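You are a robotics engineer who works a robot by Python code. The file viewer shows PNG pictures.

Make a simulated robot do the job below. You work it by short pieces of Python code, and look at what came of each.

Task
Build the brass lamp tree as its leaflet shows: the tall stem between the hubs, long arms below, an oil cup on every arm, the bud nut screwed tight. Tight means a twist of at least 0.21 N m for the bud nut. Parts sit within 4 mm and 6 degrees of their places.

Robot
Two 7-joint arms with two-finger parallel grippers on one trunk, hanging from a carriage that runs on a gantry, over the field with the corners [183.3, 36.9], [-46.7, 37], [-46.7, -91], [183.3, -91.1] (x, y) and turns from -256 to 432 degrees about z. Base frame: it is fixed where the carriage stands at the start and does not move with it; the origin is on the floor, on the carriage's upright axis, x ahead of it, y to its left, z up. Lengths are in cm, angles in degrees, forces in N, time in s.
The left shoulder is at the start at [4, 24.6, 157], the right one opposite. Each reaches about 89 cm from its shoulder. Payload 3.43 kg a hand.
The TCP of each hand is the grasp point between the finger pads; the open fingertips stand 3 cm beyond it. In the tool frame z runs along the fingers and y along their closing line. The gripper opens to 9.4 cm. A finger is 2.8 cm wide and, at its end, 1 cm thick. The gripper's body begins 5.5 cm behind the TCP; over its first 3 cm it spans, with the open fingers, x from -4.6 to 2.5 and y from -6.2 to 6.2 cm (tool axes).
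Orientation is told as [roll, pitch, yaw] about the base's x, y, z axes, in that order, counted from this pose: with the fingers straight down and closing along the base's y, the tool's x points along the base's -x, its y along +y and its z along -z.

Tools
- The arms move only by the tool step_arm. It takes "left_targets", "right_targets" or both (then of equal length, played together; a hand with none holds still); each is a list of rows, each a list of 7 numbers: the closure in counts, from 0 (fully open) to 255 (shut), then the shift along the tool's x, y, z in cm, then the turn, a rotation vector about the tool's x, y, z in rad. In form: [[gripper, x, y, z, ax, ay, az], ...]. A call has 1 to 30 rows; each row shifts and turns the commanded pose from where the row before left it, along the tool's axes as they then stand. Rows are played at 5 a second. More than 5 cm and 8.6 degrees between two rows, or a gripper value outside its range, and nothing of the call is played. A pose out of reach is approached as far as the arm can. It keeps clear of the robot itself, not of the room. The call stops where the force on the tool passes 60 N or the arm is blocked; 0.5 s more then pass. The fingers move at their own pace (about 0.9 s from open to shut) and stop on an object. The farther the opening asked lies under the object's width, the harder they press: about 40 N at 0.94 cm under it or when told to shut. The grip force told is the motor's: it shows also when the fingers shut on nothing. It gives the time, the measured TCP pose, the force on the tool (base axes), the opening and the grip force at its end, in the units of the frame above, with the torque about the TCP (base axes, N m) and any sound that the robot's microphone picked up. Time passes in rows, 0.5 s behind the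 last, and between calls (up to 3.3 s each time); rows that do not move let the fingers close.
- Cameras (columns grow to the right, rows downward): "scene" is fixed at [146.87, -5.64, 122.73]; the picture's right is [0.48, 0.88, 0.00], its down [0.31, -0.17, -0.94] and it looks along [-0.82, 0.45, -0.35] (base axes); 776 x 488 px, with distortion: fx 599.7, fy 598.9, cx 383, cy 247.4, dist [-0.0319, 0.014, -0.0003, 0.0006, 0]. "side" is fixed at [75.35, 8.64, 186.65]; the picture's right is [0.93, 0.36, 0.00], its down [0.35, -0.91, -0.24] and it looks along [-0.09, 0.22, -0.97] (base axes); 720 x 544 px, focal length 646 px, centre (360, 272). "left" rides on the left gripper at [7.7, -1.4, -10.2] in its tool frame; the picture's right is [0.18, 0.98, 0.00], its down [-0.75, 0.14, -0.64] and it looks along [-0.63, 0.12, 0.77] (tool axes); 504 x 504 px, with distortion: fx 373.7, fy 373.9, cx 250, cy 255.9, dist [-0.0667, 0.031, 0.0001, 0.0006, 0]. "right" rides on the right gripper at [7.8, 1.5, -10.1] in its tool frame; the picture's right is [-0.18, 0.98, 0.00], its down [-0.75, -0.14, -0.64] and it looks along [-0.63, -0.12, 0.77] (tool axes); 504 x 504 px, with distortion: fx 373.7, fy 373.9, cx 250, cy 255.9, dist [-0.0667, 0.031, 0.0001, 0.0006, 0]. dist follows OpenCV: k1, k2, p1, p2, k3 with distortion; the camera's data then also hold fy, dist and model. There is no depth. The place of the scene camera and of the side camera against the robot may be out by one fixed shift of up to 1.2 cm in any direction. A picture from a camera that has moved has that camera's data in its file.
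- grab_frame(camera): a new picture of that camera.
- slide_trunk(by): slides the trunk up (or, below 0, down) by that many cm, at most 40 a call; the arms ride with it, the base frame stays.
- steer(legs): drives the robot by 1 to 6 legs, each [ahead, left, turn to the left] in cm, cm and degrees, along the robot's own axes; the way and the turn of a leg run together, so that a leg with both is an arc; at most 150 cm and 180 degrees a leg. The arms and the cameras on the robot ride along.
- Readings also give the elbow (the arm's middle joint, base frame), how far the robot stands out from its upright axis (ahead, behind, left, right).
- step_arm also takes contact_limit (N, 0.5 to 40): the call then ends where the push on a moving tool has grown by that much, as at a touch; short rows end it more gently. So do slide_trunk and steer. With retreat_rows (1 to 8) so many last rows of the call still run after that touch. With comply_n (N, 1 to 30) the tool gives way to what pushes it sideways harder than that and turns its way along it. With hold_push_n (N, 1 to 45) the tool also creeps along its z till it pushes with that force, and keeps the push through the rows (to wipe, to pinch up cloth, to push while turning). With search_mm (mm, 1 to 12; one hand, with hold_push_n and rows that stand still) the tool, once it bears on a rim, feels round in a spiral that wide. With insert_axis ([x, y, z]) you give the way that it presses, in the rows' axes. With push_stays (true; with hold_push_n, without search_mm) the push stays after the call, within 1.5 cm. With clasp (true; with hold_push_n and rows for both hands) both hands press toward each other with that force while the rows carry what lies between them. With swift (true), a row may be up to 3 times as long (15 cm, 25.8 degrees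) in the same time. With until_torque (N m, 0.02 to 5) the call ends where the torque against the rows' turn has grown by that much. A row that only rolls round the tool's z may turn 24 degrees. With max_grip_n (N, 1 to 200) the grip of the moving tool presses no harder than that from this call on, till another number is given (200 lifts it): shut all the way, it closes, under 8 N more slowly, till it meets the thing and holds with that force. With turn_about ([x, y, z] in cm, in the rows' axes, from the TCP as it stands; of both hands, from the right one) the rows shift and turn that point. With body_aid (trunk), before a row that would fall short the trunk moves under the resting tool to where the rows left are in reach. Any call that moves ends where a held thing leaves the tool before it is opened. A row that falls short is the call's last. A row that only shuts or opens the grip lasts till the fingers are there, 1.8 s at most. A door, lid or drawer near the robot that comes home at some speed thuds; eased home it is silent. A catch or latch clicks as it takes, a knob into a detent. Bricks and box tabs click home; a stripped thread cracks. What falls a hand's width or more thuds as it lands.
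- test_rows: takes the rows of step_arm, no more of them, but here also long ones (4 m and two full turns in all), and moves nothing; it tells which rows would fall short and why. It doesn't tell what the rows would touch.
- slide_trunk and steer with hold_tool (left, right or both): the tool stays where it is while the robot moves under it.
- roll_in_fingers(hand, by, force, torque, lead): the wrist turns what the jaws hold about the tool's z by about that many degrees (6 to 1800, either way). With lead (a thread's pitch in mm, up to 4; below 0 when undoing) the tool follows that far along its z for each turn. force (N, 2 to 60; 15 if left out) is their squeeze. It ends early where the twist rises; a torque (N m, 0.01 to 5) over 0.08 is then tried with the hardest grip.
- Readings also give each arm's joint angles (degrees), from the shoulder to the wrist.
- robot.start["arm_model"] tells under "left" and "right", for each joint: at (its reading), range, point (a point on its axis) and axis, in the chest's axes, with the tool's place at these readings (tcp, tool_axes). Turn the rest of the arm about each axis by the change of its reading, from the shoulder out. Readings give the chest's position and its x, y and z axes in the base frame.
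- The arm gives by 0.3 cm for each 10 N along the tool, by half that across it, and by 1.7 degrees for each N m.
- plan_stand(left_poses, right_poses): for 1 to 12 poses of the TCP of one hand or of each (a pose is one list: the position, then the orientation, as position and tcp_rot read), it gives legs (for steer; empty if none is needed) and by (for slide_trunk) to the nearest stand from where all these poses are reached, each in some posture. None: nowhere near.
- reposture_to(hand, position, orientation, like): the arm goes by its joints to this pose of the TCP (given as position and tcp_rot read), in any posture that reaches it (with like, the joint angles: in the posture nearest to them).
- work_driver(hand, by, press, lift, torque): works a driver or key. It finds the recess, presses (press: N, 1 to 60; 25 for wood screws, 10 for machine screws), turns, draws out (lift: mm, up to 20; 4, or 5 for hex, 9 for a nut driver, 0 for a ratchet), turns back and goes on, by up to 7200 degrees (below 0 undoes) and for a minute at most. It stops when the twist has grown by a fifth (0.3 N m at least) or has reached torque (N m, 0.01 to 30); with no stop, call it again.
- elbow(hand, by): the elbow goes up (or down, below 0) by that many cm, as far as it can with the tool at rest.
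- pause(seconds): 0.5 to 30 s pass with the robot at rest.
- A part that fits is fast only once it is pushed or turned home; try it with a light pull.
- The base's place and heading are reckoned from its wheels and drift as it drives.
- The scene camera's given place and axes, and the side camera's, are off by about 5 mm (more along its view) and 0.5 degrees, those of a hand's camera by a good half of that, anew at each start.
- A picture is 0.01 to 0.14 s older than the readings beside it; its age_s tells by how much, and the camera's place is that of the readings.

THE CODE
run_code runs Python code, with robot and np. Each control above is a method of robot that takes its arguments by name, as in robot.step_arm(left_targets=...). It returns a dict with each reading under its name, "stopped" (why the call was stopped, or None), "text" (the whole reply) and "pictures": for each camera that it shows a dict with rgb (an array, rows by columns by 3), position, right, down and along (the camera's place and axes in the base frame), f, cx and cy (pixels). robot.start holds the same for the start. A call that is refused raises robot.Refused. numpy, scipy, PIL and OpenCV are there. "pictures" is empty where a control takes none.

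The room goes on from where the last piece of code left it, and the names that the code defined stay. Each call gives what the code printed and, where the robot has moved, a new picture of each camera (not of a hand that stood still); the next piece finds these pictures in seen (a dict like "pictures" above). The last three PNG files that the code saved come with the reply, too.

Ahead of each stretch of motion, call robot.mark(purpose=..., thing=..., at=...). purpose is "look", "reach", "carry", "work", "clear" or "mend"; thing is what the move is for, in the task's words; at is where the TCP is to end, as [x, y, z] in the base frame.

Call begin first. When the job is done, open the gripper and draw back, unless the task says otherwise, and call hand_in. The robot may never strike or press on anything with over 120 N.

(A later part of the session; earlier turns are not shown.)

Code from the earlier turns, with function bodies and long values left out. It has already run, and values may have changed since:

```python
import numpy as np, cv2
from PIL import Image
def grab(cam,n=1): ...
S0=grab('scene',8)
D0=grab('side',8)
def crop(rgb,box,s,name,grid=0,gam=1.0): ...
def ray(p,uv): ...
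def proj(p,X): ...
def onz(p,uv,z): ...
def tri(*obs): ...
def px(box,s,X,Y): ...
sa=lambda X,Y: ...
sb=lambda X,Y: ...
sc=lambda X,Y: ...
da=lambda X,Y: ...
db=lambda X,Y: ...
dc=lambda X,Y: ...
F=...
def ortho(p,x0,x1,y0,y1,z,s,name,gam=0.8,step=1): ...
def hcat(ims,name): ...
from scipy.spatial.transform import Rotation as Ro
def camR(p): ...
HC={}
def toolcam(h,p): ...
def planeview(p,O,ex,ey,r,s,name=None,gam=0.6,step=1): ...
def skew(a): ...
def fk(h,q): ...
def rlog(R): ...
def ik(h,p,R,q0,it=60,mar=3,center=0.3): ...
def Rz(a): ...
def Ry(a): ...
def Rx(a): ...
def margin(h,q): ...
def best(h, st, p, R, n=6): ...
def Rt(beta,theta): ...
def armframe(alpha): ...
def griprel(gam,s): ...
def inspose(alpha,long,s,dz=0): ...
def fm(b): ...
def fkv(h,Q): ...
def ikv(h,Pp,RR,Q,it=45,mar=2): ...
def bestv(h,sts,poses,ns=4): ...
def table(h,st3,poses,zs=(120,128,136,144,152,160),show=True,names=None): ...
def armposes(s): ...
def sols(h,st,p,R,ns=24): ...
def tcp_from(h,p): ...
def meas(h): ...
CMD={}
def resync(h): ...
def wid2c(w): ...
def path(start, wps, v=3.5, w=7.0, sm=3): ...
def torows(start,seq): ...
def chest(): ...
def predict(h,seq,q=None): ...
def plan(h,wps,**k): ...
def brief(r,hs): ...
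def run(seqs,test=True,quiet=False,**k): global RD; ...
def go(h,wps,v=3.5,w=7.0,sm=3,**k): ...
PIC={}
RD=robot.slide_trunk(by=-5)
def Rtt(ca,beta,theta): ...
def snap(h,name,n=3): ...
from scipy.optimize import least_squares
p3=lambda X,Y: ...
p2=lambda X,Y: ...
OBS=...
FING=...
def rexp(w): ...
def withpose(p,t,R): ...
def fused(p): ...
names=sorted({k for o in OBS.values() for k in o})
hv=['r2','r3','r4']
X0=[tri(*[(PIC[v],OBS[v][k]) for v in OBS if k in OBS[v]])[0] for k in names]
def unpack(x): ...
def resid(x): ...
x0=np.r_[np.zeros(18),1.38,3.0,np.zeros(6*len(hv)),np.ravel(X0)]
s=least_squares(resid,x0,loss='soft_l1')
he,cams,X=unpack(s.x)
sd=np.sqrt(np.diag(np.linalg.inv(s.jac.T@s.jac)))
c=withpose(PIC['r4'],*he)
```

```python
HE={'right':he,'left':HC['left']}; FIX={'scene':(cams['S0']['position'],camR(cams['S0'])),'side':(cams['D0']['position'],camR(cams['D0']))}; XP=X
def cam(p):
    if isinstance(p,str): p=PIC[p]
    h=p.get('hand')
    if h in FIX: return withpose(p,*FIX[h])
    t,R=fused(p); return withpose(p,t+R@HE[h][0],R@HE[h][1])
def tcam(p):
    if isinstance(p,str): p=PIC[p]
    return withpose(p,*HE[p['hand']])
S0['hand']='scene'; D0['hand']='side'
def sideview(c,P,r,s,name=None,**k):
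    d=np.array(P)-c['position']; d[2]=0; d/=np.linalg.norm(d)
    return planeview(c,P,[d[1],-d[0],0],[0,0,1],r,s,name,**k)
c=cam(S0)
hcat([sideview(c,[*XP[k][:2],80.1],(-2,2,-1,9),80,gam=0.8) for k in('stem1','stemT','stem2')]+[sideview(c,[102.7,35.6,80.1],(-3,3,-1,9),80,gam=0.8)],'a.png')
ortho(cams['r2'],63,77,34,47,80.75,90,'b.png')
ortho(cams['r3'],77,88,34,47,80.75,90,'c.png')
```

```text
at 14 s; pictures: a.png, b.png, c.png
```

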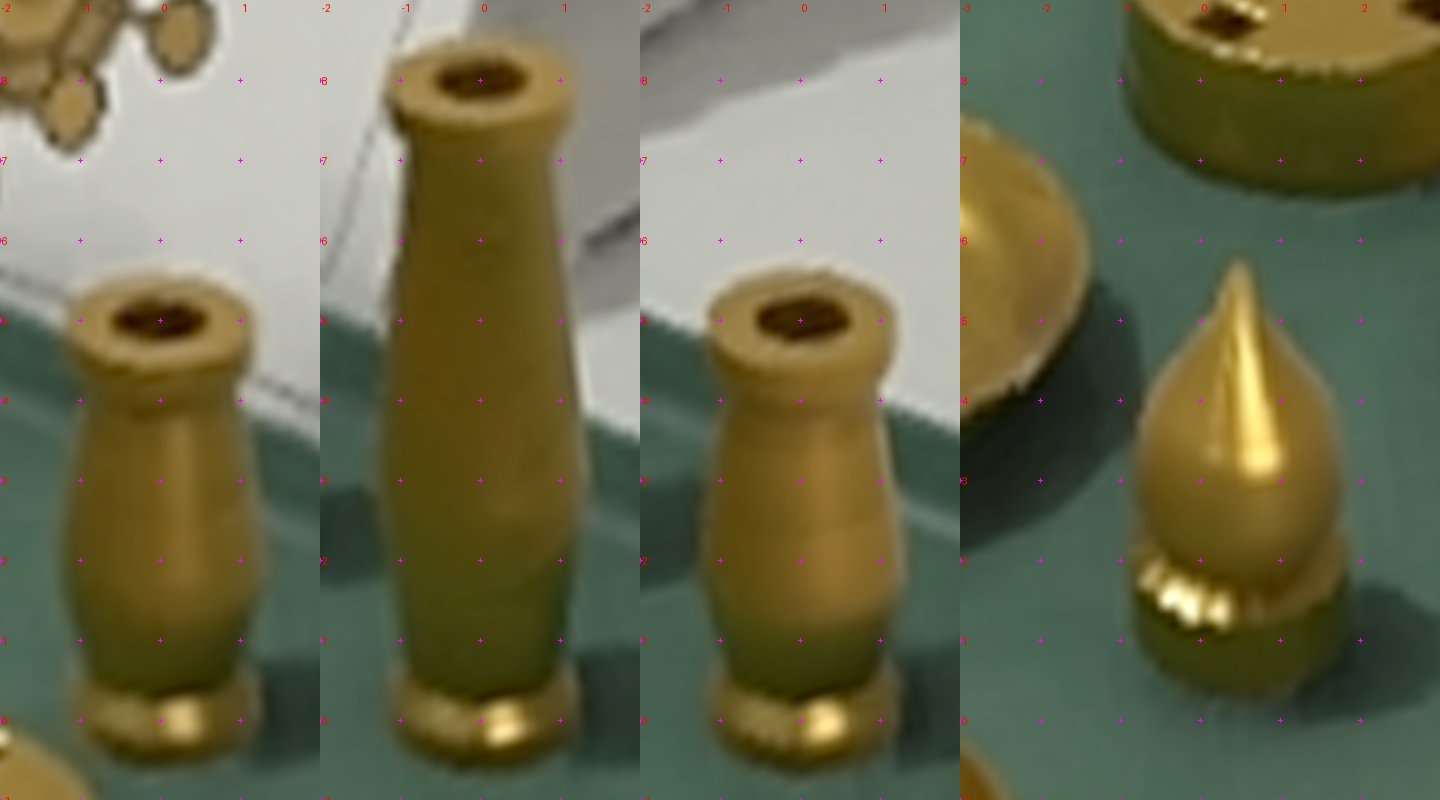

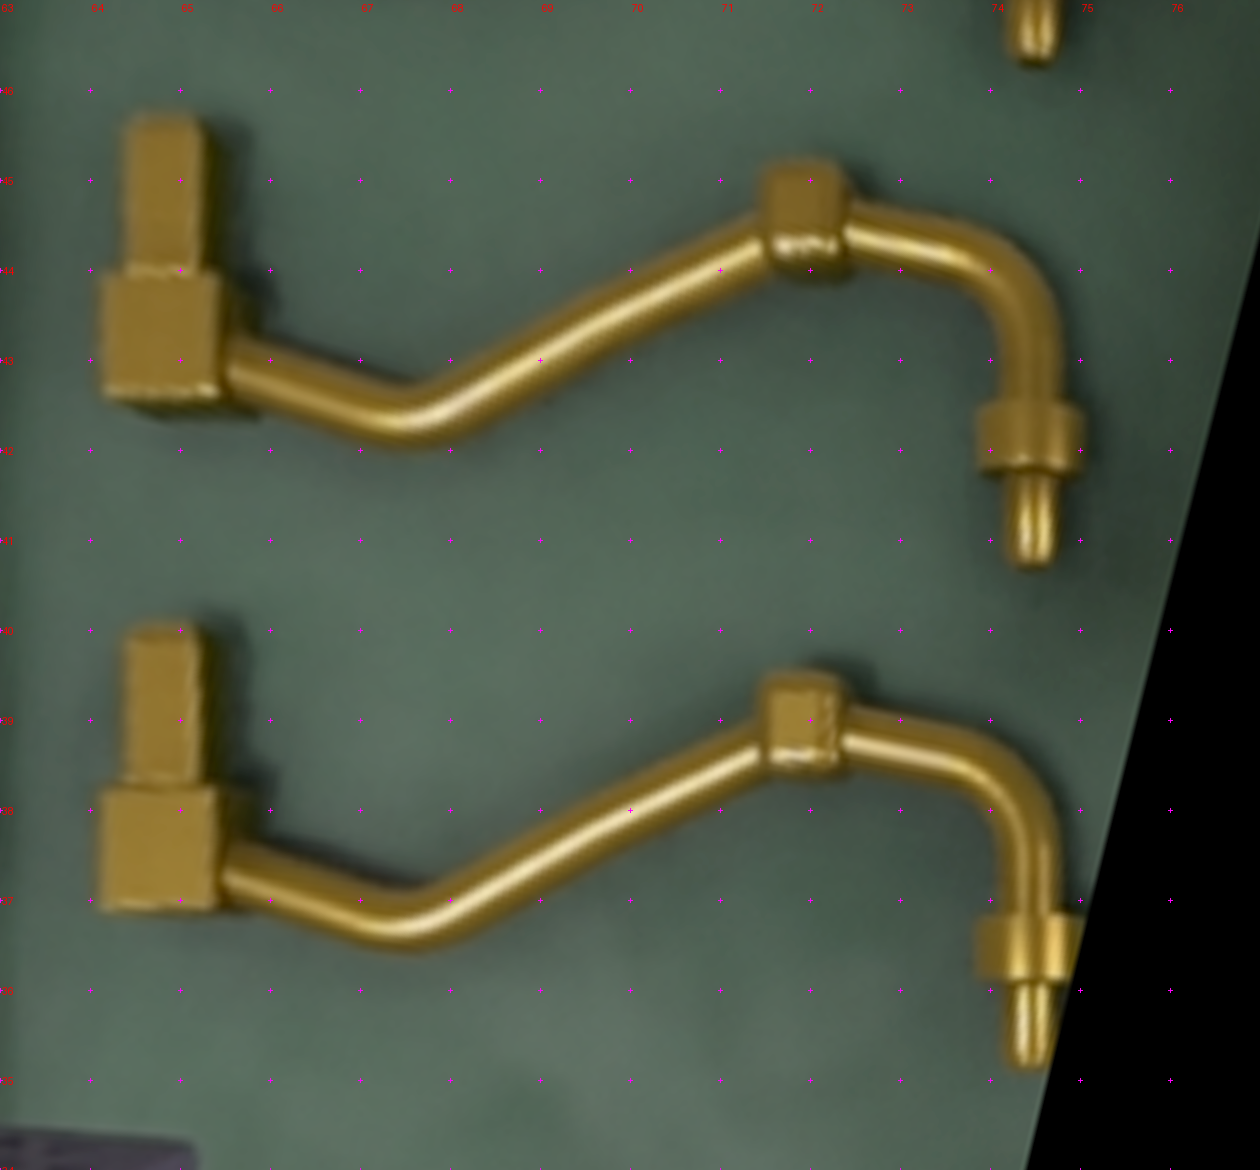

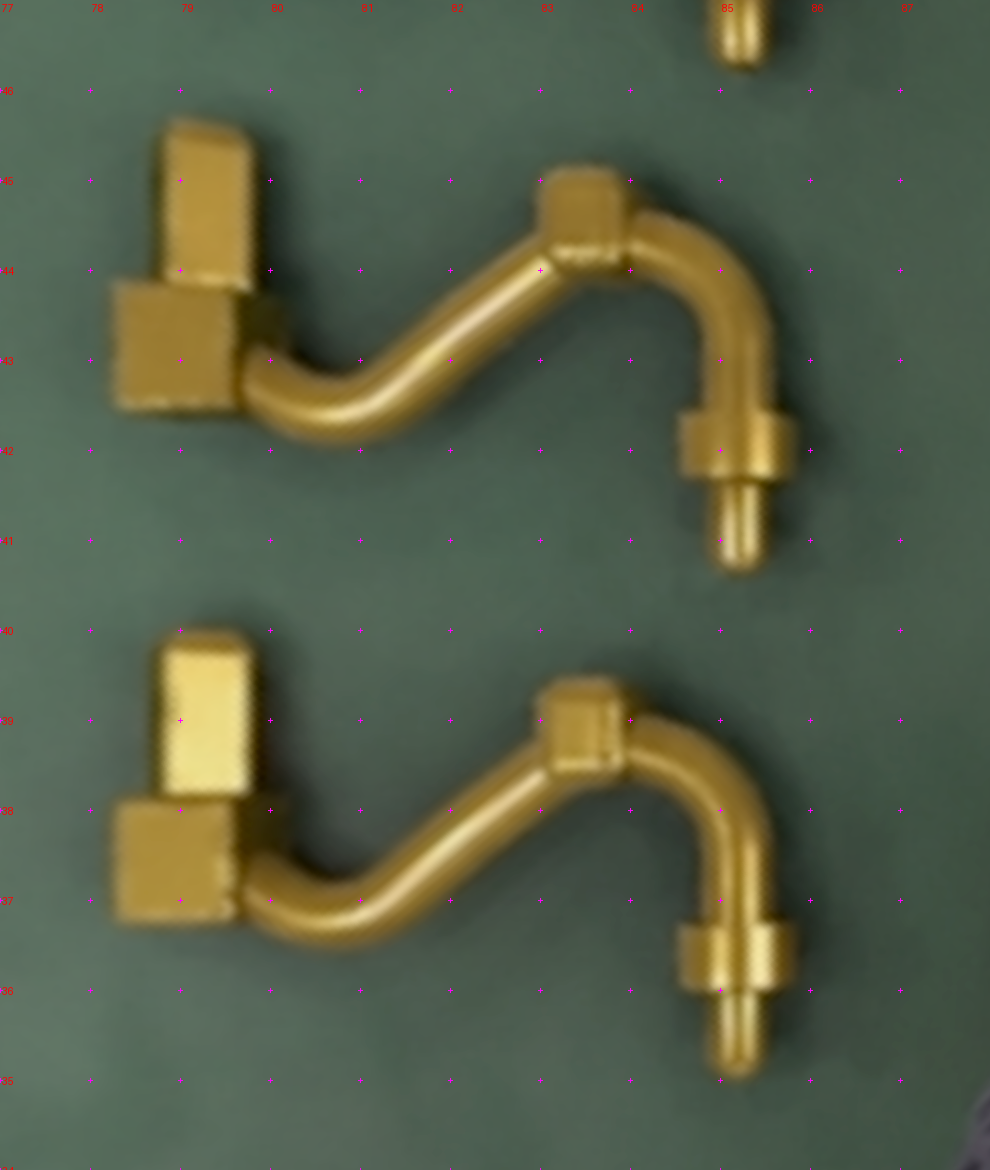

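```python
ZT=80.1
def wid2c(w): return float(np.clip(255*(1-w/9.92),0,255))
Rs=Rt(90,50); Gs=np.array([0,0,1.9])
pg=np.array([92.25,53.47,ZT+2.3])-Rs@Gs
robot.mark(purpose='reach',thing='short stem',at=pg.tolist())
go('right',[(pg-4.5*Rs[:,2],Rs,wid2c(4.6))]); snap('right','r5')
crop(PIC['r5'],(0,0,504,320),3,'a.png',20,0.8)
c=cam('r5'); print({k:((proj(c,XP[k])+.5)*3).round() for k in('stem1','stemT','hR+y','S4pin','dot','S4blk')})
```

```text
t 15.4 stopped None chest z 152.13
  ! right joints allow a turn about the tool's z of: [280.0, -120.0]
  right [92.32 48.64 86.57] err [0.07 0.08 0.06] [-0.09 -0.1   0.23] F [-0.7, -0.1, -0.7] T [-0.02, 0.01, -0.01] w 4.3 0.0 
    q [-3.7, 42.9, -50.1, 72.2, 28.5, -22.0, -113.6] elb [106.46, 15.91, 125.85]
{'stem1': array([713., 366.]), 'stemT': array([1247.,  112.]), 'hR+y': array([865., 759.]), 'S4pin': array([371., 649.]), 'dot': array([86., 68.]), 'S4blk': array([ 45., 572.])}
at 15 s; pictures: scene, right, side, a.png
```

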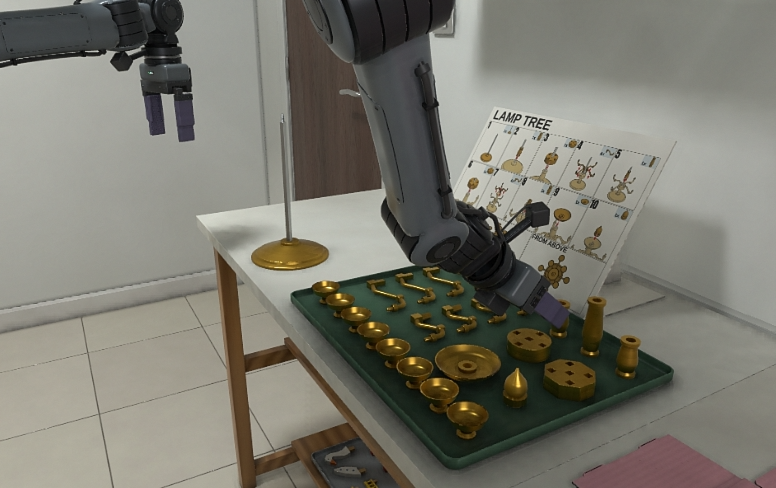

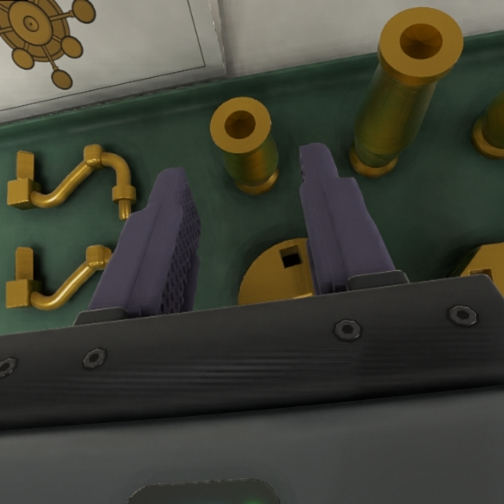

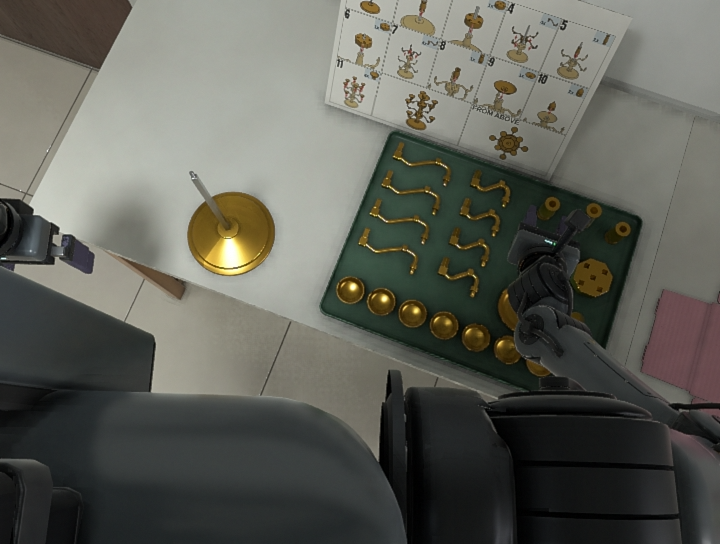

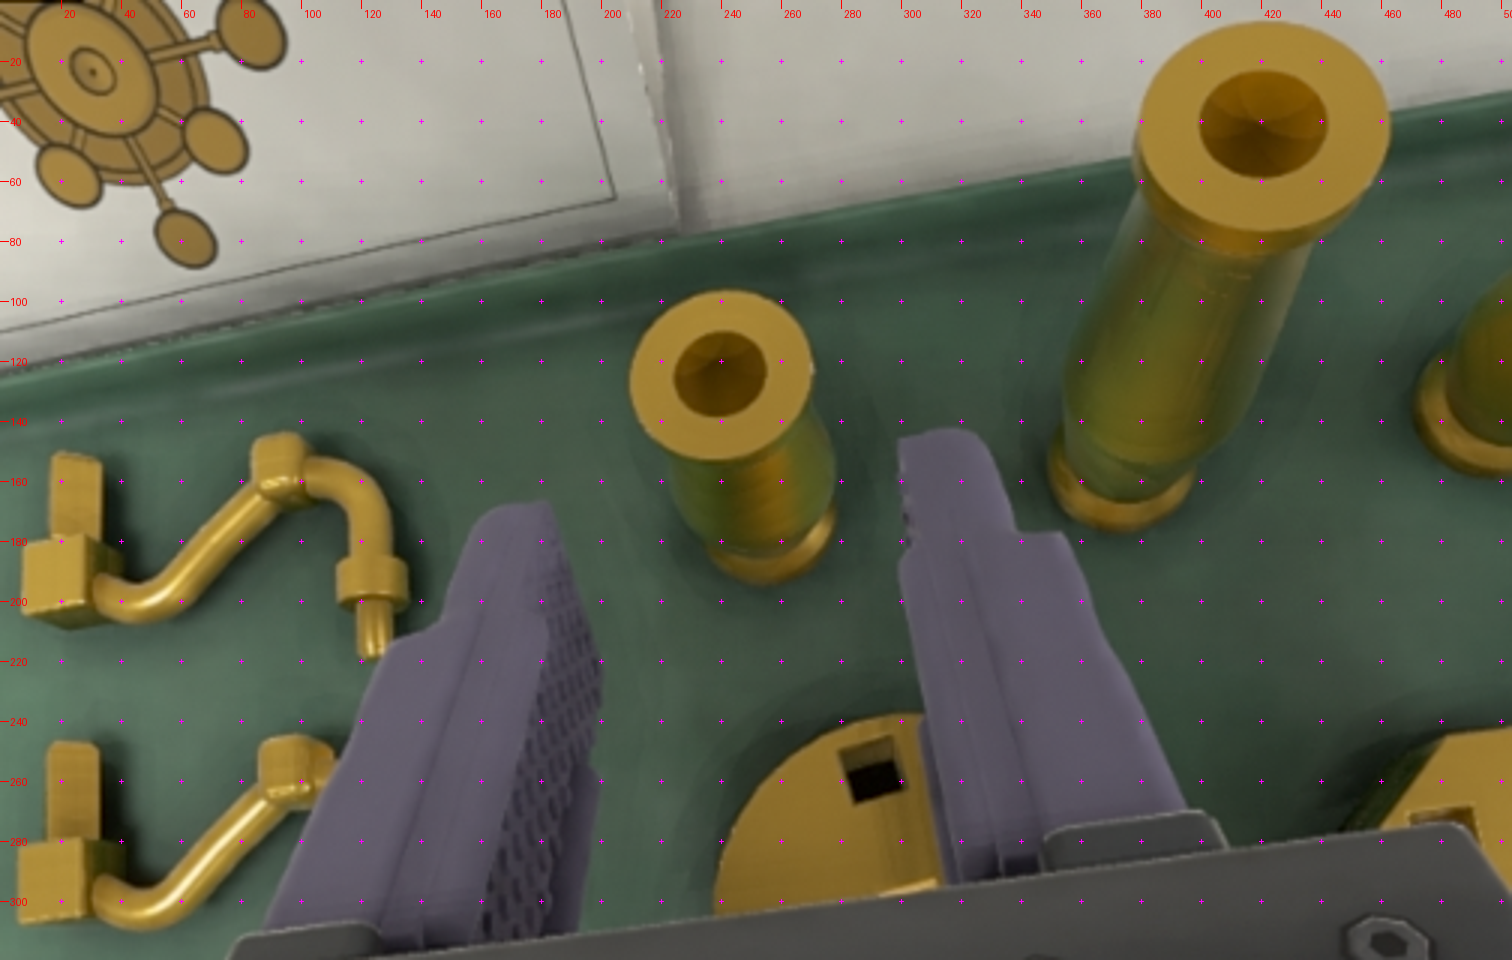

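```python
def wid2c(w): return float(np.clip((10.2-w)/0.04316,0,255))
OBS['r5']={k:p3(*v) for k,v in {'stem1':(720,374),'stemT':(1263,124),'hR+y':(872,770),'S4pin':(375,656),'dot':(93,72),'S4blk':(53,581),'lcorn':(615,198)}.items()}
OBS['r4']['lcorn']=p3(628,103)
FING+=[((1,1),4.3,p3(898,438)),((1,-1),4.3,p3(551,501)),((-1,-1),4.3,p3(603,676))]
def BA(sig=(0.06,0.1),verbose=True):
    global XP
    names=sorted({k for o in OBS.values() for k in o}); hv=[v for v in OBS if PIC[v]['hand'] in HC]
    X0=[XP[k] if k in XP else tri(*[(cam(v),OBS[v][k]) for v in OBS if k in OBS[v]])[0] for k in names]
    fz={v:fused(PIC[v]) for v in hv}; NB=26
    def unpack(x):
        he={'right':(HC['right'][0]+x[0:3],rexp(x[3:6]/50)@HC['right'][1]),'left':(HC['left'][0]+x[20:23],rexp(x[23:26]/50)@HC['left'][1])}; cams={}; tp={}
        for i,v in enumerate(hv):
            t,R=fz[v]; d=x[NB+6*i:NB+6+6*i]; t=t+d[:3]; R=rexp(d[3:]/50)@R; e=he[PIC[v]['hand']]
            cams[v]=withpose(PIC[v],t+R@e[0],R@e[1]); tp[v]=(t,R)
        for i,v in enumerate(['S0','D0']):
            d=x[6+6*i:12+6*i]; cams[v]=withpose(PIC[v],PIC[v]['position']+d[:3],rexp(d[3:]/50)@camR(PIC[v]))
        return he,cams,dict(zip(names,x[NB+6*len(hv):].reshape(-1,3))),tp
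    def resid(x):
        he,cams,X,_=unpack(x); r=[]
        for v,o in OBS.items():
            r.append(((proj(cams[v],[X[k] for k in o])-np.array(list(o.values())))/0.3).ravel())
        for h,FF in(('right',FING),('left',FINGL)):
            if FF: r.append(((proj(withpose(PIC['r4'],*he[h]),[[sx*x[18],sy*w/2,x[19]] for (sx,sy),w,uv in FF])-np.array([f[2] for f in FF]))/1.2).ravel())
        r+=[x[:3]/0.4,x[3:6]/50/np.radians(0.35),x[20:23]/0.4,x[23:26]/50/np.radians(0.35),x[6:18]/3,[(x[18]-1.38)/0.05,(x[19]-3.0)/0.1]]
        d=x[NB:NB+6*len(hv)].reshape(-1,6); r+=[d[:,:3].ravel()/sig[0],d[:,3:].ravel()/50/np.radians(sig[1])]
        return np.concatenate(r)
    s=least_squares(resid,np.r_[np.zeros(18),1.38,3.0,np.zeros(6+6*len(hv)),np.ravel(X0)],loss='soft_l1'); he,cams,XP,tp=unpack(s.x)
    sd=np.sqrt(np.diag(np.linalg.inv(s.jac.T@s.jac)))
    HE.update(he); FIX.update({'scene':(cams['S0']['position'],camR(cams['S0'])),'side':(cams['D0']['position'],camR(cams['D0']))})
    print('cost',round(s.cost,1),len(s.fun),'heR',s.x[:3],np.degrees(s.x[3:6]/50),'sd',sd[:3],np.degrees(sd[3:6]/50),'heL',s.x[20:23],np.degrees(s.x[23:26]/50),'fing',s.x[18:20])
    for v in hv:
        p=PIC[v]; t,R=tp[v]; h=p['hand']; Rb=Rz(109.05); tf,Rf=fk(h,p['q'])[:2]; tf=Rb@tf+[64.2,-3.3,p['chest'][0][2]]
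        e=np.array([proj(cams[v],XP[k])-OBS[v][k] for k in OBS[v]])
        if verbose: print(v,'rms %.2f'%np.sqrt((e**2).mean()),'cmd',p['cmd'][0]-t,np.degrees(rlog(p['cmd'][1]@R.T)),'cam',tcp_from(h,p)[0]-t,np.degrees(rlog(tcp_from(h,p)[1]@R.T)),'rd',p['rd']-t,'fk',tf-t,np.degrees(rlog(Rb@Rf@R.T)))
    return cams,tp
FINGL=[]
CAMS,TP=BA()
for k in('stem1','stemT','stem2','hubR','hubO','L1pin','S4pin','rodtop','rodbase'): print(k,XP[k])
```

```text
cost 42.6 288 heR [-0.72 -0.06  0.14] [ 0.01  0.45 -0.15] sd [0.06 0.05 0.11] [0.16 0.22 0.2 ] heL [-0.  0.  0.] [-0.  0.  0.] fing [1.36 2.97]
r4 rms 0.12 cmd [-0.04  0.11 -0.01] [-0.04  0.01  0.06] cam [-0.04  0.09  0.05] [0.05 0.07 0.  ] rd [-0.02  0.2   0.02] fk [-0.06  0.1  -0.01] [-0.04 -0.01  0.01]
r3 rms 0.30 cmd [ 0.01 -0.04 -0.03] [0.06 0.07 0.06] cam [0.01 0.06 0.11] [ 0.03 -0.03 -0.03] rd [-0.02  0.09 -0.06] fk [-0.14  0.06 -0.02] [ 0.07 -0.02 -0.06]
r2 rms 0.19 cmd [-0.01 -0.11 -0.02] [-0.07 -0.05 -0.1 ] cam [0.04 0.07 0.04] [0.03 0.11 0.11] rd [-0.05  0.05 -0.04] fk [-0.08 -0.01 -0.01] [-0.03  0.1   0.17]
r5 rms 0.18 cmd [ 0.06 -0.12  0.  ] [ 0.03 -0.01 -0.15] cam [ 0.13 -0.05  0.06] [-0.06 -0.11  0.08] rd [-0.06 -0.   -0.04] fk [ 0.01  0.08 -0.05] [-0.07 -0.1   0.  ]
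stem1 [92.28 53.41 85.14]
stemT [98.27 53.35 88.13]
stem2 [104.23  53.35  85.15]
hubR [93.83 46.34 82.1 ]
hubO [102.7   44.87  82.14]
L1pin [74.47 35.24 80.69]
S4pin [85.31 51.9  80.82]
rodtop [ 43.32  31.24 106.62]
rodbase [43.2  31.38 82.53]
at 15 s; pictures: none, as the robot has not moved
```

```python
FKB={'right':np.array([0.05,0.0,0.0]),'left':np.zeros(3)}; RB=Rz(109.05)
def fkw(h,q,cz):
    t,R=fk(h,np.array(q))[:2]; return RB@t+[64.2,-3.3,cz]+FKB[h],RB@R
def fused(p):
    if 'fix' in p: return p['fix']
    h=p['hand']; t1,R1=tcp_from(h,p); t0,R0_=p['cmd']; tf,Rf=fkw(h,p['q'],p['chest'][0][2])
    wc=0.2 if np.linalg.norm(t0-tf)<0.3 else 0
    t=(wc*t0+0.2*t1+0.2*p['rd']+0.4*tf)/(0.8+wc)
    return t,rexp((wc*rlog(R0_@Rf.T)+0.3*rlog(R1@Rf.T))/(0.8+wc))@Rf
def now(h): return fused(snap(h,'tmp',1))
def resync(h):
    CMD[h]=meas(h); CMD[h]=now(h)
def hold(h,g,n=1): return [(*CMD[h],g)]*n
CAMS,TP=BA(verbose=False); print(XP['stem1'])
S1=np.array([*onz(cam('r5'),OBS['r5']['stem1'],85.13)[:2],ZT]); print(S1)
pg=S1+[0,0,2.3]-Rs@Gs
go('right',[(pg,Rs,wid2c(3.8))],v=1.5); snap('right','r6')
r=run({'right':hold('right',255,2)}); snap('right','r7')
hcat([crop(PIC[n],(130,60,370,320),3,None,20,0.8) for n in('r6','r7')],'a.png')
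```

```text
cost 41.6 288 heR [-0.72 -0.06  0.13] [-0.    0.46 -0.15] sd [0.06 0.05 0.11] [0.15 0.22 0.2 ] heL [ 0. -0.  0.] [ 0. -0. -0.] fing [1.36 2.97]
[92.28 53.47 85.11]
[92.33 53.41 80.1 ]
t 16.8 stopped None chest z 152.13
  ! right joints allow a turn about the tool's z of: [320.0, -130.0]
  right [92.14 51.83 83.65] err [-0.19 -0.12  0.03] [0.01 0.05 0.27] F [-0.5, 0.4, -0.1] T [-0.04, 0.02, 0.04] w 3.92 0.1 
    q [2.6, 36.9, -50.4, 58.6, 24.7, -15.9, -112.3] elb [102.46, 17.85, 123.67]
t 17.7 stopped None chest z 152.13
  ! right joints allow a turn about the tool's z of: [320.0, -130.0]
  right [92.24 51.99 83.64] err [-0.09  0.04  0.01] [ 0.13 -0.01  0.21] F [-0.6, -0.2, 1.2] T [0.02, -0.02, -0.01] w 2.63 39.8 
    q [2.7, 36.9, -50.4, 58.4, 24.6, -15.8, -112.3] elb [102.43, 17.53, 123.68]
at 18 s; pictures: scene, right, side, a.png
```

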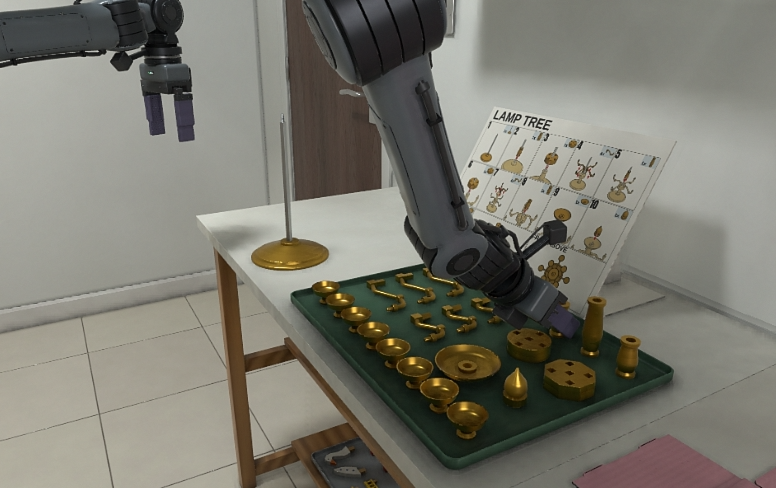

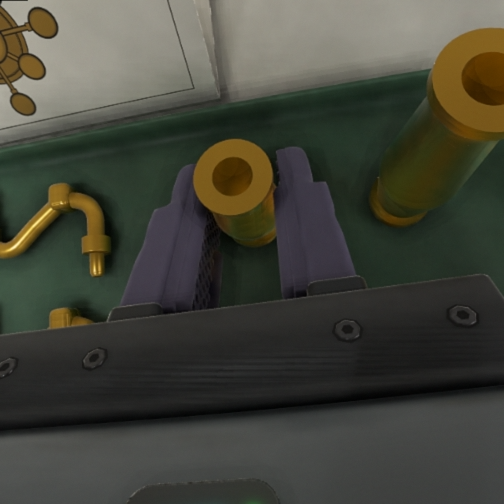

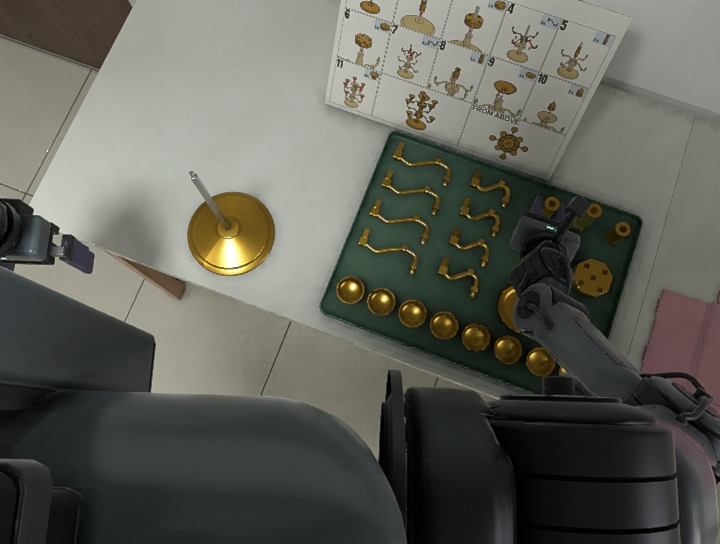

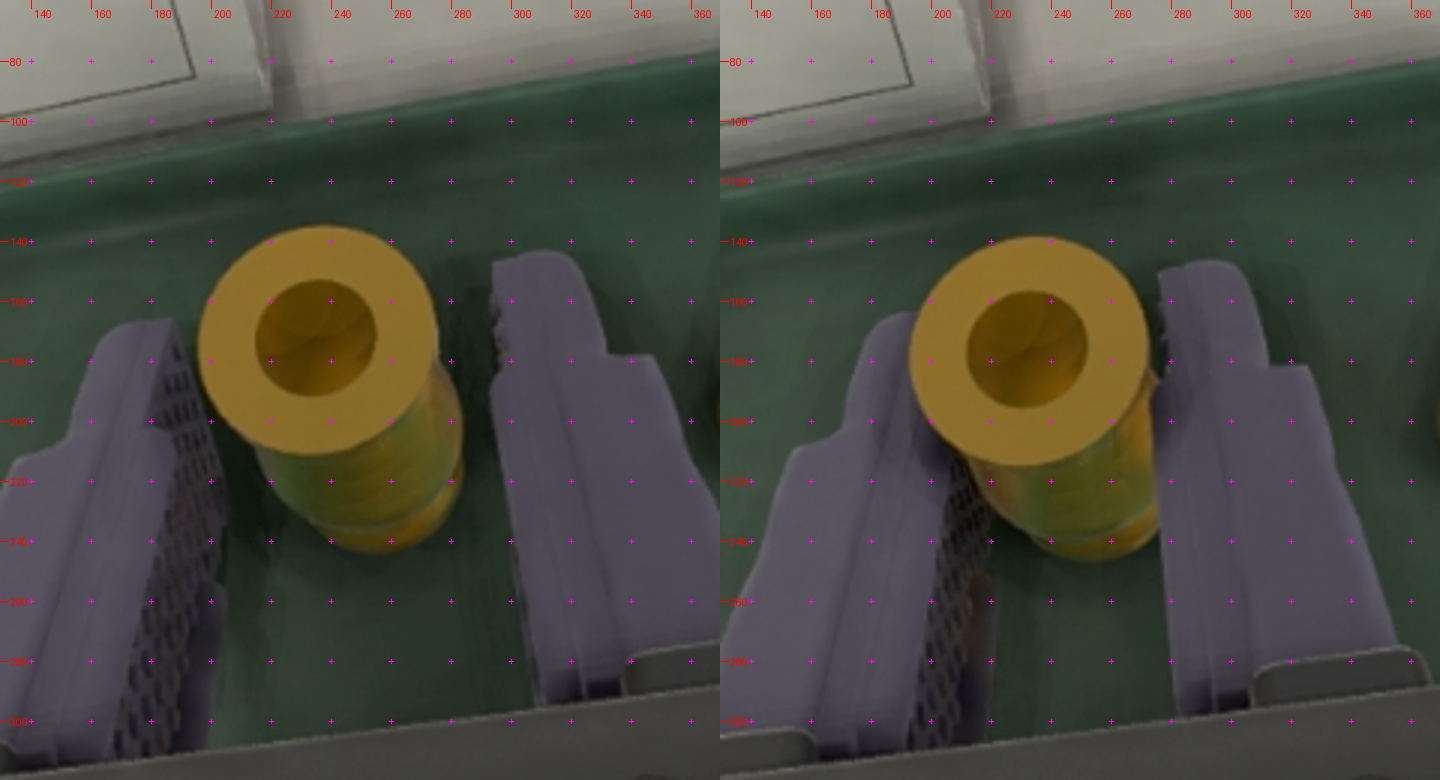

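```python
from scipy.ndimage import map_coordinates, gaussian_filter1d
from PIL import ImageDraw
def circ(r,z,n=48,c=(0,0)):
    a=np.arange(n)*2*np.pi/n; r=r*(1+ (np.pi/n)**2/3); return np.c_[c[0]+r*np.cos(a),c[1]+r*np.sin(a),np.full(n,float(z))]
def boxp(lo,hi): return np.array([[x,y,z] for x in(lo[0],hi[0]) for y in(lo[1],hi[1]) for z in(lo[2],hi[2])],float)
def hullidx(uv): return cv2.convexHull(uv.astype(np.float32),returnPoints=False).ravel()
def sdist(H,pts):
    A=H; B=np.roll(H,-1,0); E=B-A; L=np.linalg.norm(E,axis=1); ok=L>1e-6; A,E,L=A[ok],E[ok],L[ok]
    Nn=np.c_[E[:,1],-E[:,0]]/L[:,None]
    if ((A-H.mean(0))*Nn).sum()<0: Nn=-Nn
    return ((pts[:,None]-A[None])*Nn[None]).sum(2).max(1)
def selfmask(p):
    if 'mask' in p: return p['mask']
    im=cv2.GaussianBlur(p['rgb'].astype(np.float32),(0,0),0.8); R,G,B=im[...,0],im[...,1],im[...,2]
    m=np.zeros(R.shape,bool)
    if p.get('hand') in HC:
        m=((B-G)>0.07*B+2)&((R-G)>-1)
        m=cv2.morphologyEx(m.astype(np.uint8),cv2.MORPH_OPEN,np.ones((3,3)))>0
        v,u=np.mgrid[:504,:504]
        m|= v>((327-0.112*u) if p['hand']=='right' else (281+0.112*u))
    return cv2.dilate(m.astype(np.uint8),np.ones((5,5)))>0
def outline(c,prims,step=1.5,occ=()):
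    # returns samples: prim index, vertex a, vertex b, fraction, uv, normal
    UV=[proj(c,P_) for P_ in prims]; HI=[hullidx(u) for u in UV]; HH=[u[i] for u,i in zip(UV,HI)]
    OH=[(lambda u:u[hullidx(u)])(proj(c,P_)) for P_ in occ]; out=[]
    for k,(u,hi) in enumerate(zip(UV,HI)):
        A=u[hi]; B=np.roll(A,-1,0); L=np.linalg.norm(B-A,axis=1); cs=np.r_[0,np.cumsum(L)]
        s=np.arange(step/2,cs[-1],step); j=np.searchsorted(cs,s)-1; f=(s-cs[j])/L[j]
        pt=A[j]+(B-A)[j]*f[:,None]; E=(B-A)[j]/L[j][:,None]; n=np.c_[E[:,1],-E[:,0]]
        n*=np.sign(((pt-A.mean(0))*n).sum(1))[:,None]
        keep=np.ones(len(s),bool)
        for m,H in enumerate(HH):
            if m!=k: keep&=sdist(H,pt)>-0.05
        for H in OH: keep&=sdist(H,pt)>2
        for i in np.nonzero(keep)[0]: out.append((k,hi[j[i]],hi[(j[i]+1)%len(hi)],f[i],*pt[i],*n[i]))
    return np.array(out).reshape(-1,8)
def findedges(p,pt,n,rng_,mode,minc=5):
    im=p['rgb'].astype(np.float32); s=np.arange(-rng_-1.5,rng_+1.51,0.25)
    xy=pt[:,None]+s[None,:,None]*n[:,None]; tg=np.c_[-n[:,1],n[:,0]]; pr=0
    for o in(-0.8,0,0.8):
        q=xy+o*tg[:,None]; pr=pr+np.stack([map_coordinates(im[...,ch],[q[...,1],q[...,0]],order=1,mode='nearest') for ch in range(3)],2)/3
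    g=gaussian_filter1d(pr,2.4,axis=1,order=1,mode='nearest')*4
    if mode=='gold': G_=-(g[...,0]-0.5*g[...,1]-0.5*g[...,2])
    elif mode=='rgold': G_=(g[...,0]-0.5*g[...,1]-0.5*g[...,2])
    elif mode=='dark': G_=g.mean(2)
    elif mode=='light': G_=-g.mean(2)
    else: G_=np.linalg.norm(g,axis=2)/1.5
    W=G_*np.exp(-0.5*(s/(1.3*rng_))**2); W[:,np.abs(s)>rng_]=-9
    W[:,1:-1][~((G_[:,1:-1]>=G_[:,:-2])&(G_[:,1:-1]>=G_[:,2:]))]=-9
    i=np.clip(W.argmax(1),1,len(s)-2); r=np.arange(len(i)); a,b,c_=G_[r,i-1],G_[r,i],G_[r,i+1]
    d=s[i]+0.25*np.clip(0.5*(a-c_)/np.minimum(a-2*b+c_,-1e-6),-1,1)
    ok=(W[r,i]>minc*0.5); H,W_=im.shape[:2]
    ok&=(pt[:,0]>3)&(pt[:,0]<W_-4)&(pt[:,1]>3)&(pt[:,1]<H-4)
    m=selfmask(p); ok&=~m[np.clip(pt[:,1].round().astype(int),0,H-1),np.clip(pt[:,0].round().astype(int),0,W_-1)]
    return pt+d[:,None]*n,ok
def efit(model,x0,sig,ranges=(5,3,2,1.5),draw=None,scale=4,verbose=True,xp=None):
    # model(x) -> list of (cam,prims,mode,occ); prior sigma sig about x0
    x=np.array(x0,float); x0=x.copy() if xp is None else np.array(xp,float); sig=np.array(sig,float)
    for rg in ranges:
        data=[]
        for c,prims,mode,occ in model(x):
            o=outline(c,prims,occ=occ)
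            if len(o)==0: data.append(None); continue
            e,ok=findedges(c,o[:,4:6],o[:,6:8],rg,mode); off=np.r_[0,np.cumsum([len(q) for q in prims])]; o=o[ok]
            data.append((off[o[:,0].astype(int)]+o[:,1].astype(int),off[o[:,0].astype(int)]+o[:,2].astype(int),o[:,3:4],e[ok],o[:,6:8]) if ok.any() else None)
        def res(x):
            r=[]
            for (c,prims,mode,occ),d in zip(model(x),data):
                if d is None: continue
                u=proj(c,np.vstack(prims)); r.append((((u[d[0]]*(1-d[2])+u[d[1]]*d[2])-d[3])*d[4]).sum(1))
            r=np.concatenate(r); k=max(0.35,rg/4)
            return np.r_[np.sign(r)*np.sqrt(k*k*np.log1p((r/k)**2))/0.6,(x-x0)/sig]
        s=least_squares(res,x,x_scale=np.minimum(sig,1),max_nfev=15); x=s.x
    sd=np.sqrt(np.diag(np.linalg.inv(s.jac.T@s.jac))); n=len(s.fun)-len(x)
    if verbose: print('fit n',n,'rms %.2f'%np.sqrt((s.fun[:n]**2).mean()*0.36),'x',np.round(x,3).tolist(),'sd',np.round(sd,3).tolist())
    if draw:
        groups={}
        for (c,prims,mode,occ),d in zip(model(x),data): groups.setdefault(id(c['rgb']),[c,[]])[1].append((outline(c,prims,step=1.0,occ=occ),d))
        ims=[]
        for c,L in groups.values():
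            al=np.vstack([o[:,4:6] for o,d in L]); H,W=c['rgb'].shape[:2]; al=al[(al[:,0]>0)&(al[:,0]<W)&(al[:,1]>0)&(al[:,1]<H)]
            if not len(al): continue
            box=(max(0,int(al[:,0].min())-15),max(0,int(al[:,1].min())-15),min(W,int(al[:,0].max())+15),min(H,int(al[:,1].max())+15))
            sc=min(8,1450/len(groups)/(box[2]-box[0]),900/(box[3]-box[1])); im=crop(c,box,sc,None,0,0.75); dr=ImageDraw.Draw(im)
            for o,d in L:
                for u in o[:,4:6]: X_,Y_=(u-box[:2]+.5)*sc; dr.point((X_,Y_),fill=(255,0,0)); dr.point((X_+1,Y_),fill=(255,0,0))
                if d is not None:
                    for u in d[3]: X_,Y_=(u-box[:2]+.5)*sc; dr.ellipse((X_-1,Y_-1,X_+1,Y_+1),fill=(0,255,255))
            ims.append(im)
        hcat(ims,draw)
    return x
def xf(t,R,prims): return [P_@R.T+t for P_ in prims]
def stemobjs(c,t,R,H,ro=1.15,ri=0.6,rb=1.28):
    body=[np.vstack([circ(ro,H),circ(ro,H-0.35)]),np.vstack([circ(rb,0.4*H),circ(0.9,H-0.7),circ(0.9,0.7)]),np.vstack([circ(ro,0),circ(ro,0.35)])]
    return [(c,xf(t,R,[circ(ro,H)]),'any',()),(c,xf(t,R,[circ(ri,H)]),'dark',()),(c,xf(t,R,body),'gold',xf(t,R,[circ(ro,H)]))]
cs=[cam(n) for n in('r4','r5')]
x=efit(lambda x:sum([stemobjs(c,x[:3],np.eye(3),5,*x[3:6]) for c in cs],[]),[92.3,53.42,80.12,1.15,0.6,1.28],[.3,.3,.3,.1,.1,.1],draw='a.png')
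SD=x[3:6]
c7=tcam('r7'); t,R=fused(PIC['r7']); t0=R.T@(S1-t); Rr=R.T
x=efit(lambda x:stemobjs(c7,x[:3],Rr@rexp([x[3],x[4],0]),5,*SD),[*t0,0,0],[.3,.3,.3,.05,.05],draw='b.png'); print(t0)
```

```text
fit n 397 rms 0.33 x [92.273, 53.742, 79.569, 1.252, 0.637, 1.304] sd [0.007, 0.037, 0.063, 0.007, 0.004, 0.009]
fit n 276 rms 0.23 x [-1.999, -0.067, 3.805, 0.003, -0.005] sd [0.009, 0.013, 0.014, 0.002, 0.003]
[-1.76  0.05  3.31]
at 18 s; pictures: a.png, b.png
```

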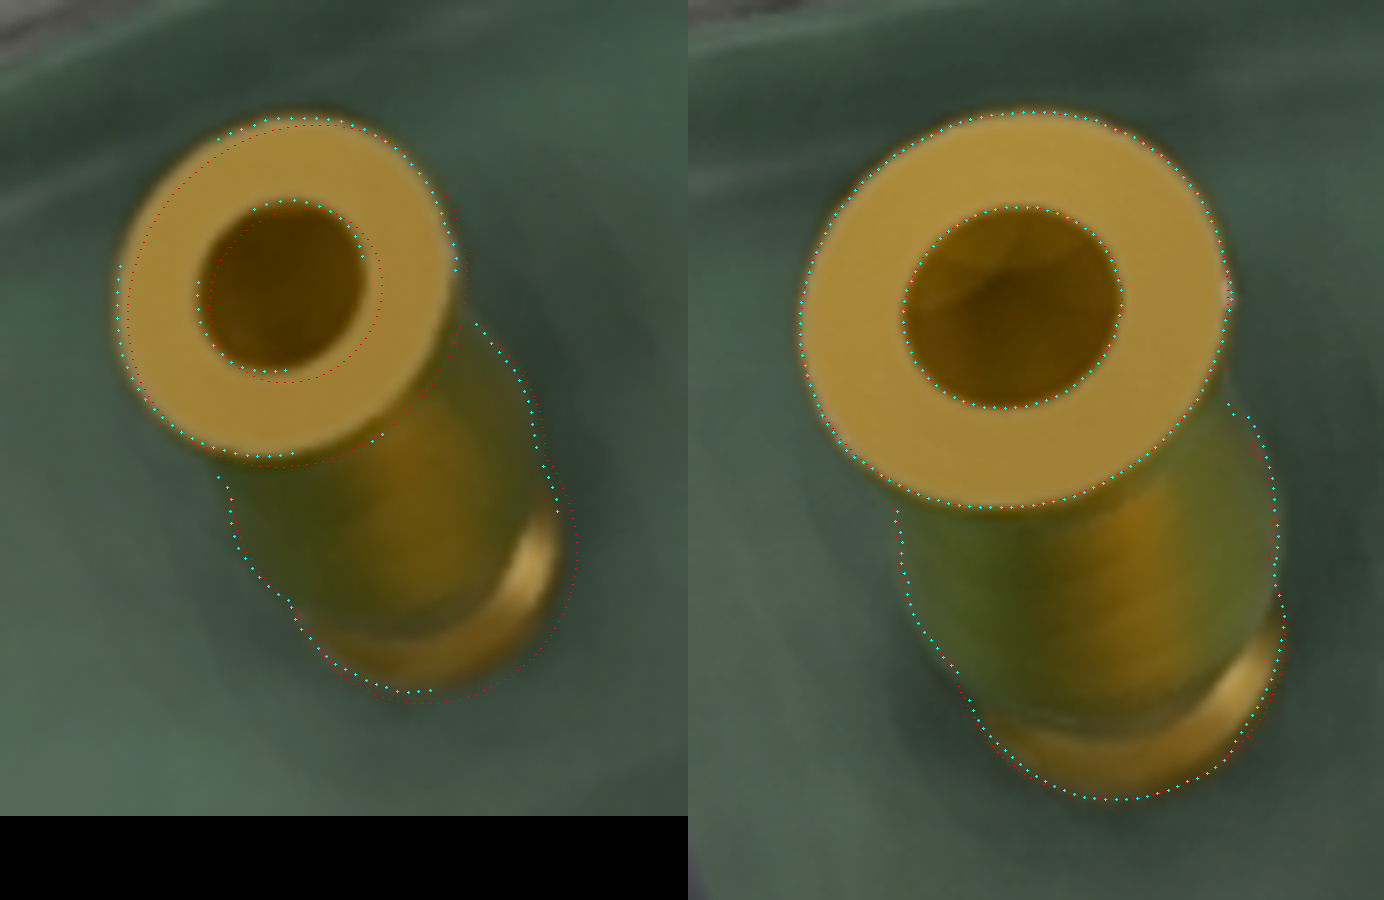

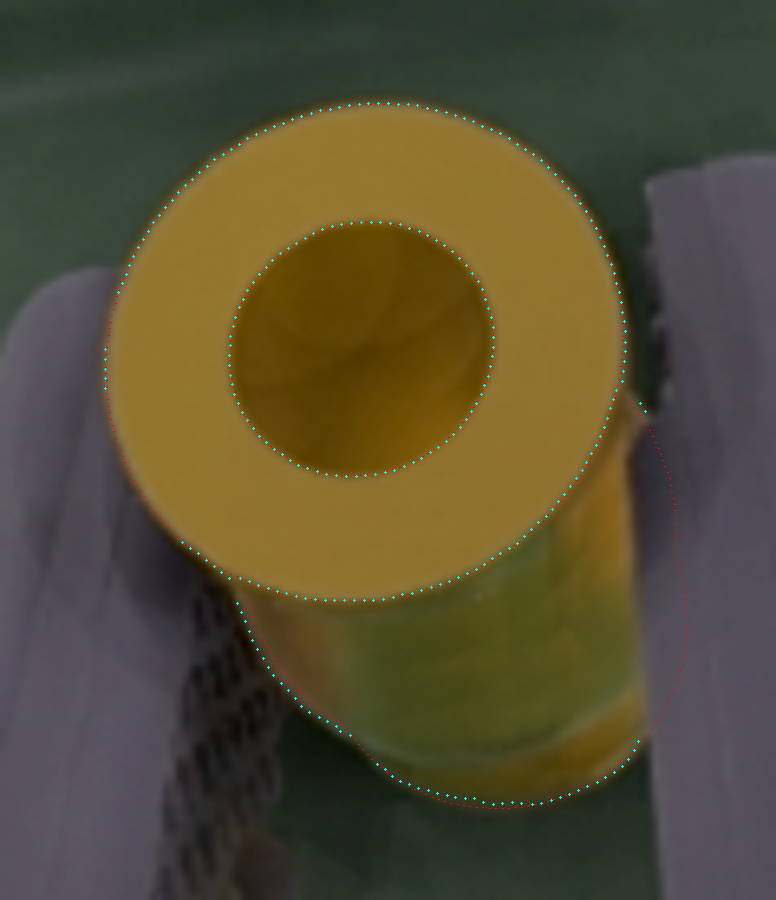

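```python
c5=CAMS['r5']
x=efit(lambda x:stemobjs(c5,x[:3],np.eye(3),5,*x[3:6]),[92.3,53.42,80.12,1.2,0.6,1.28],[.3,.3,.001,.1,.1,.1]); SD=x[3:6]
x=efit(lambda x:stemobjs(c7,x[:3],Rr@rexp([x[3],x[4],0]),5,*SD),[*t0,0,0],[.3,.3,.3,.05,.05]); print(t0)
HELD=(x[:3],Rr@rexp([x[3],x[4],0]))
def tcpfor(P,R,g=None): return np.array(P,float)-R@(HELD[0] if g is None else g)
ROD=np.array([43.25,31.3,106.6])
def hv(b): return np.array([np.cos(np.radians(b)),np.sin(np.radians(b)),0])
Rp=Rt(160,50)
robot.mark(purpose='carry',thing='short stem',at=tcpfor([43.25,31.3,82.6],Rp).tolist())
p0=CMD['right'][0]
sq=plan('right',[(p0+[0,-0.5,6],Rs,255,2.0),(p0+[-6,-6,17],Rt(98,50)),(tcpfor([58,35,107.5],Rt(140,50)),Rt(140,50))])
run({'right':sq+sq[-1:]}); snap('right','r8')
sq=plan('right',[(tcpfor(ROD+[0,0,1]-5.5*hv(160),Rp),Rp)],v=2.5,w=5)
run({'right':sq+sq[-1:]*2}); snap('right','r9')
hcat([crop(PIC[n],(100,0,400,320),2.5,None,20,0.8) for n in('r8','r9')],'a.png')
```

```text
fit n 265 rms 0.26 x [92.279, 53.47, 80.12, 1.202, 0.611, 1.255] sd [0.002, 0.003, 0.001, 0.002, 0.003, 0.007]
fit n 277 rms 0.23 x [-1.776, -0.028, 3.432, 0.011, -0.001] sd [0.008, 0.013, 0.013, 0.002, 0.003]
[-1.76  0.05  3.31]
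t 21.9 stopped None chest z 151.99
  ! right joints allow a turn about the tool's z of: [240.0, -30.0]
  right [ 59.15  34.   111.04] err [-0.01 -0.07 -0.02] [-0.15 -0.1   0.17] F [-0.8, 1.0, -0.7] T [-0.08, -0.04, 0.01] w 2.61 40.3 
    q [3.8, 44.7, -59.3, 127.6, 11.9, -49.2, -147.5] elb [105.64, 19.03, 126.13]
t 23.7 stopped None chest z 151.99
  ! right joints allow a turn about the tool's z of: [180.0, -80.0]
  right [ 49.73  28.8  111.02] err [-0.09 -0.13 -0.15] [-0.12  0.14 -0.08] F [-0.6, -1.0, -2.0] T [-0.01, -0.03, -0.04] w 2.61 40.0 
    q [12.7, 34.2, -62.5, 121.2, -10.5, -46.6, -143.2] elb [99.57, 21.42, 123.6]
at 24 s; pictures: scene, right, side, a.png
```

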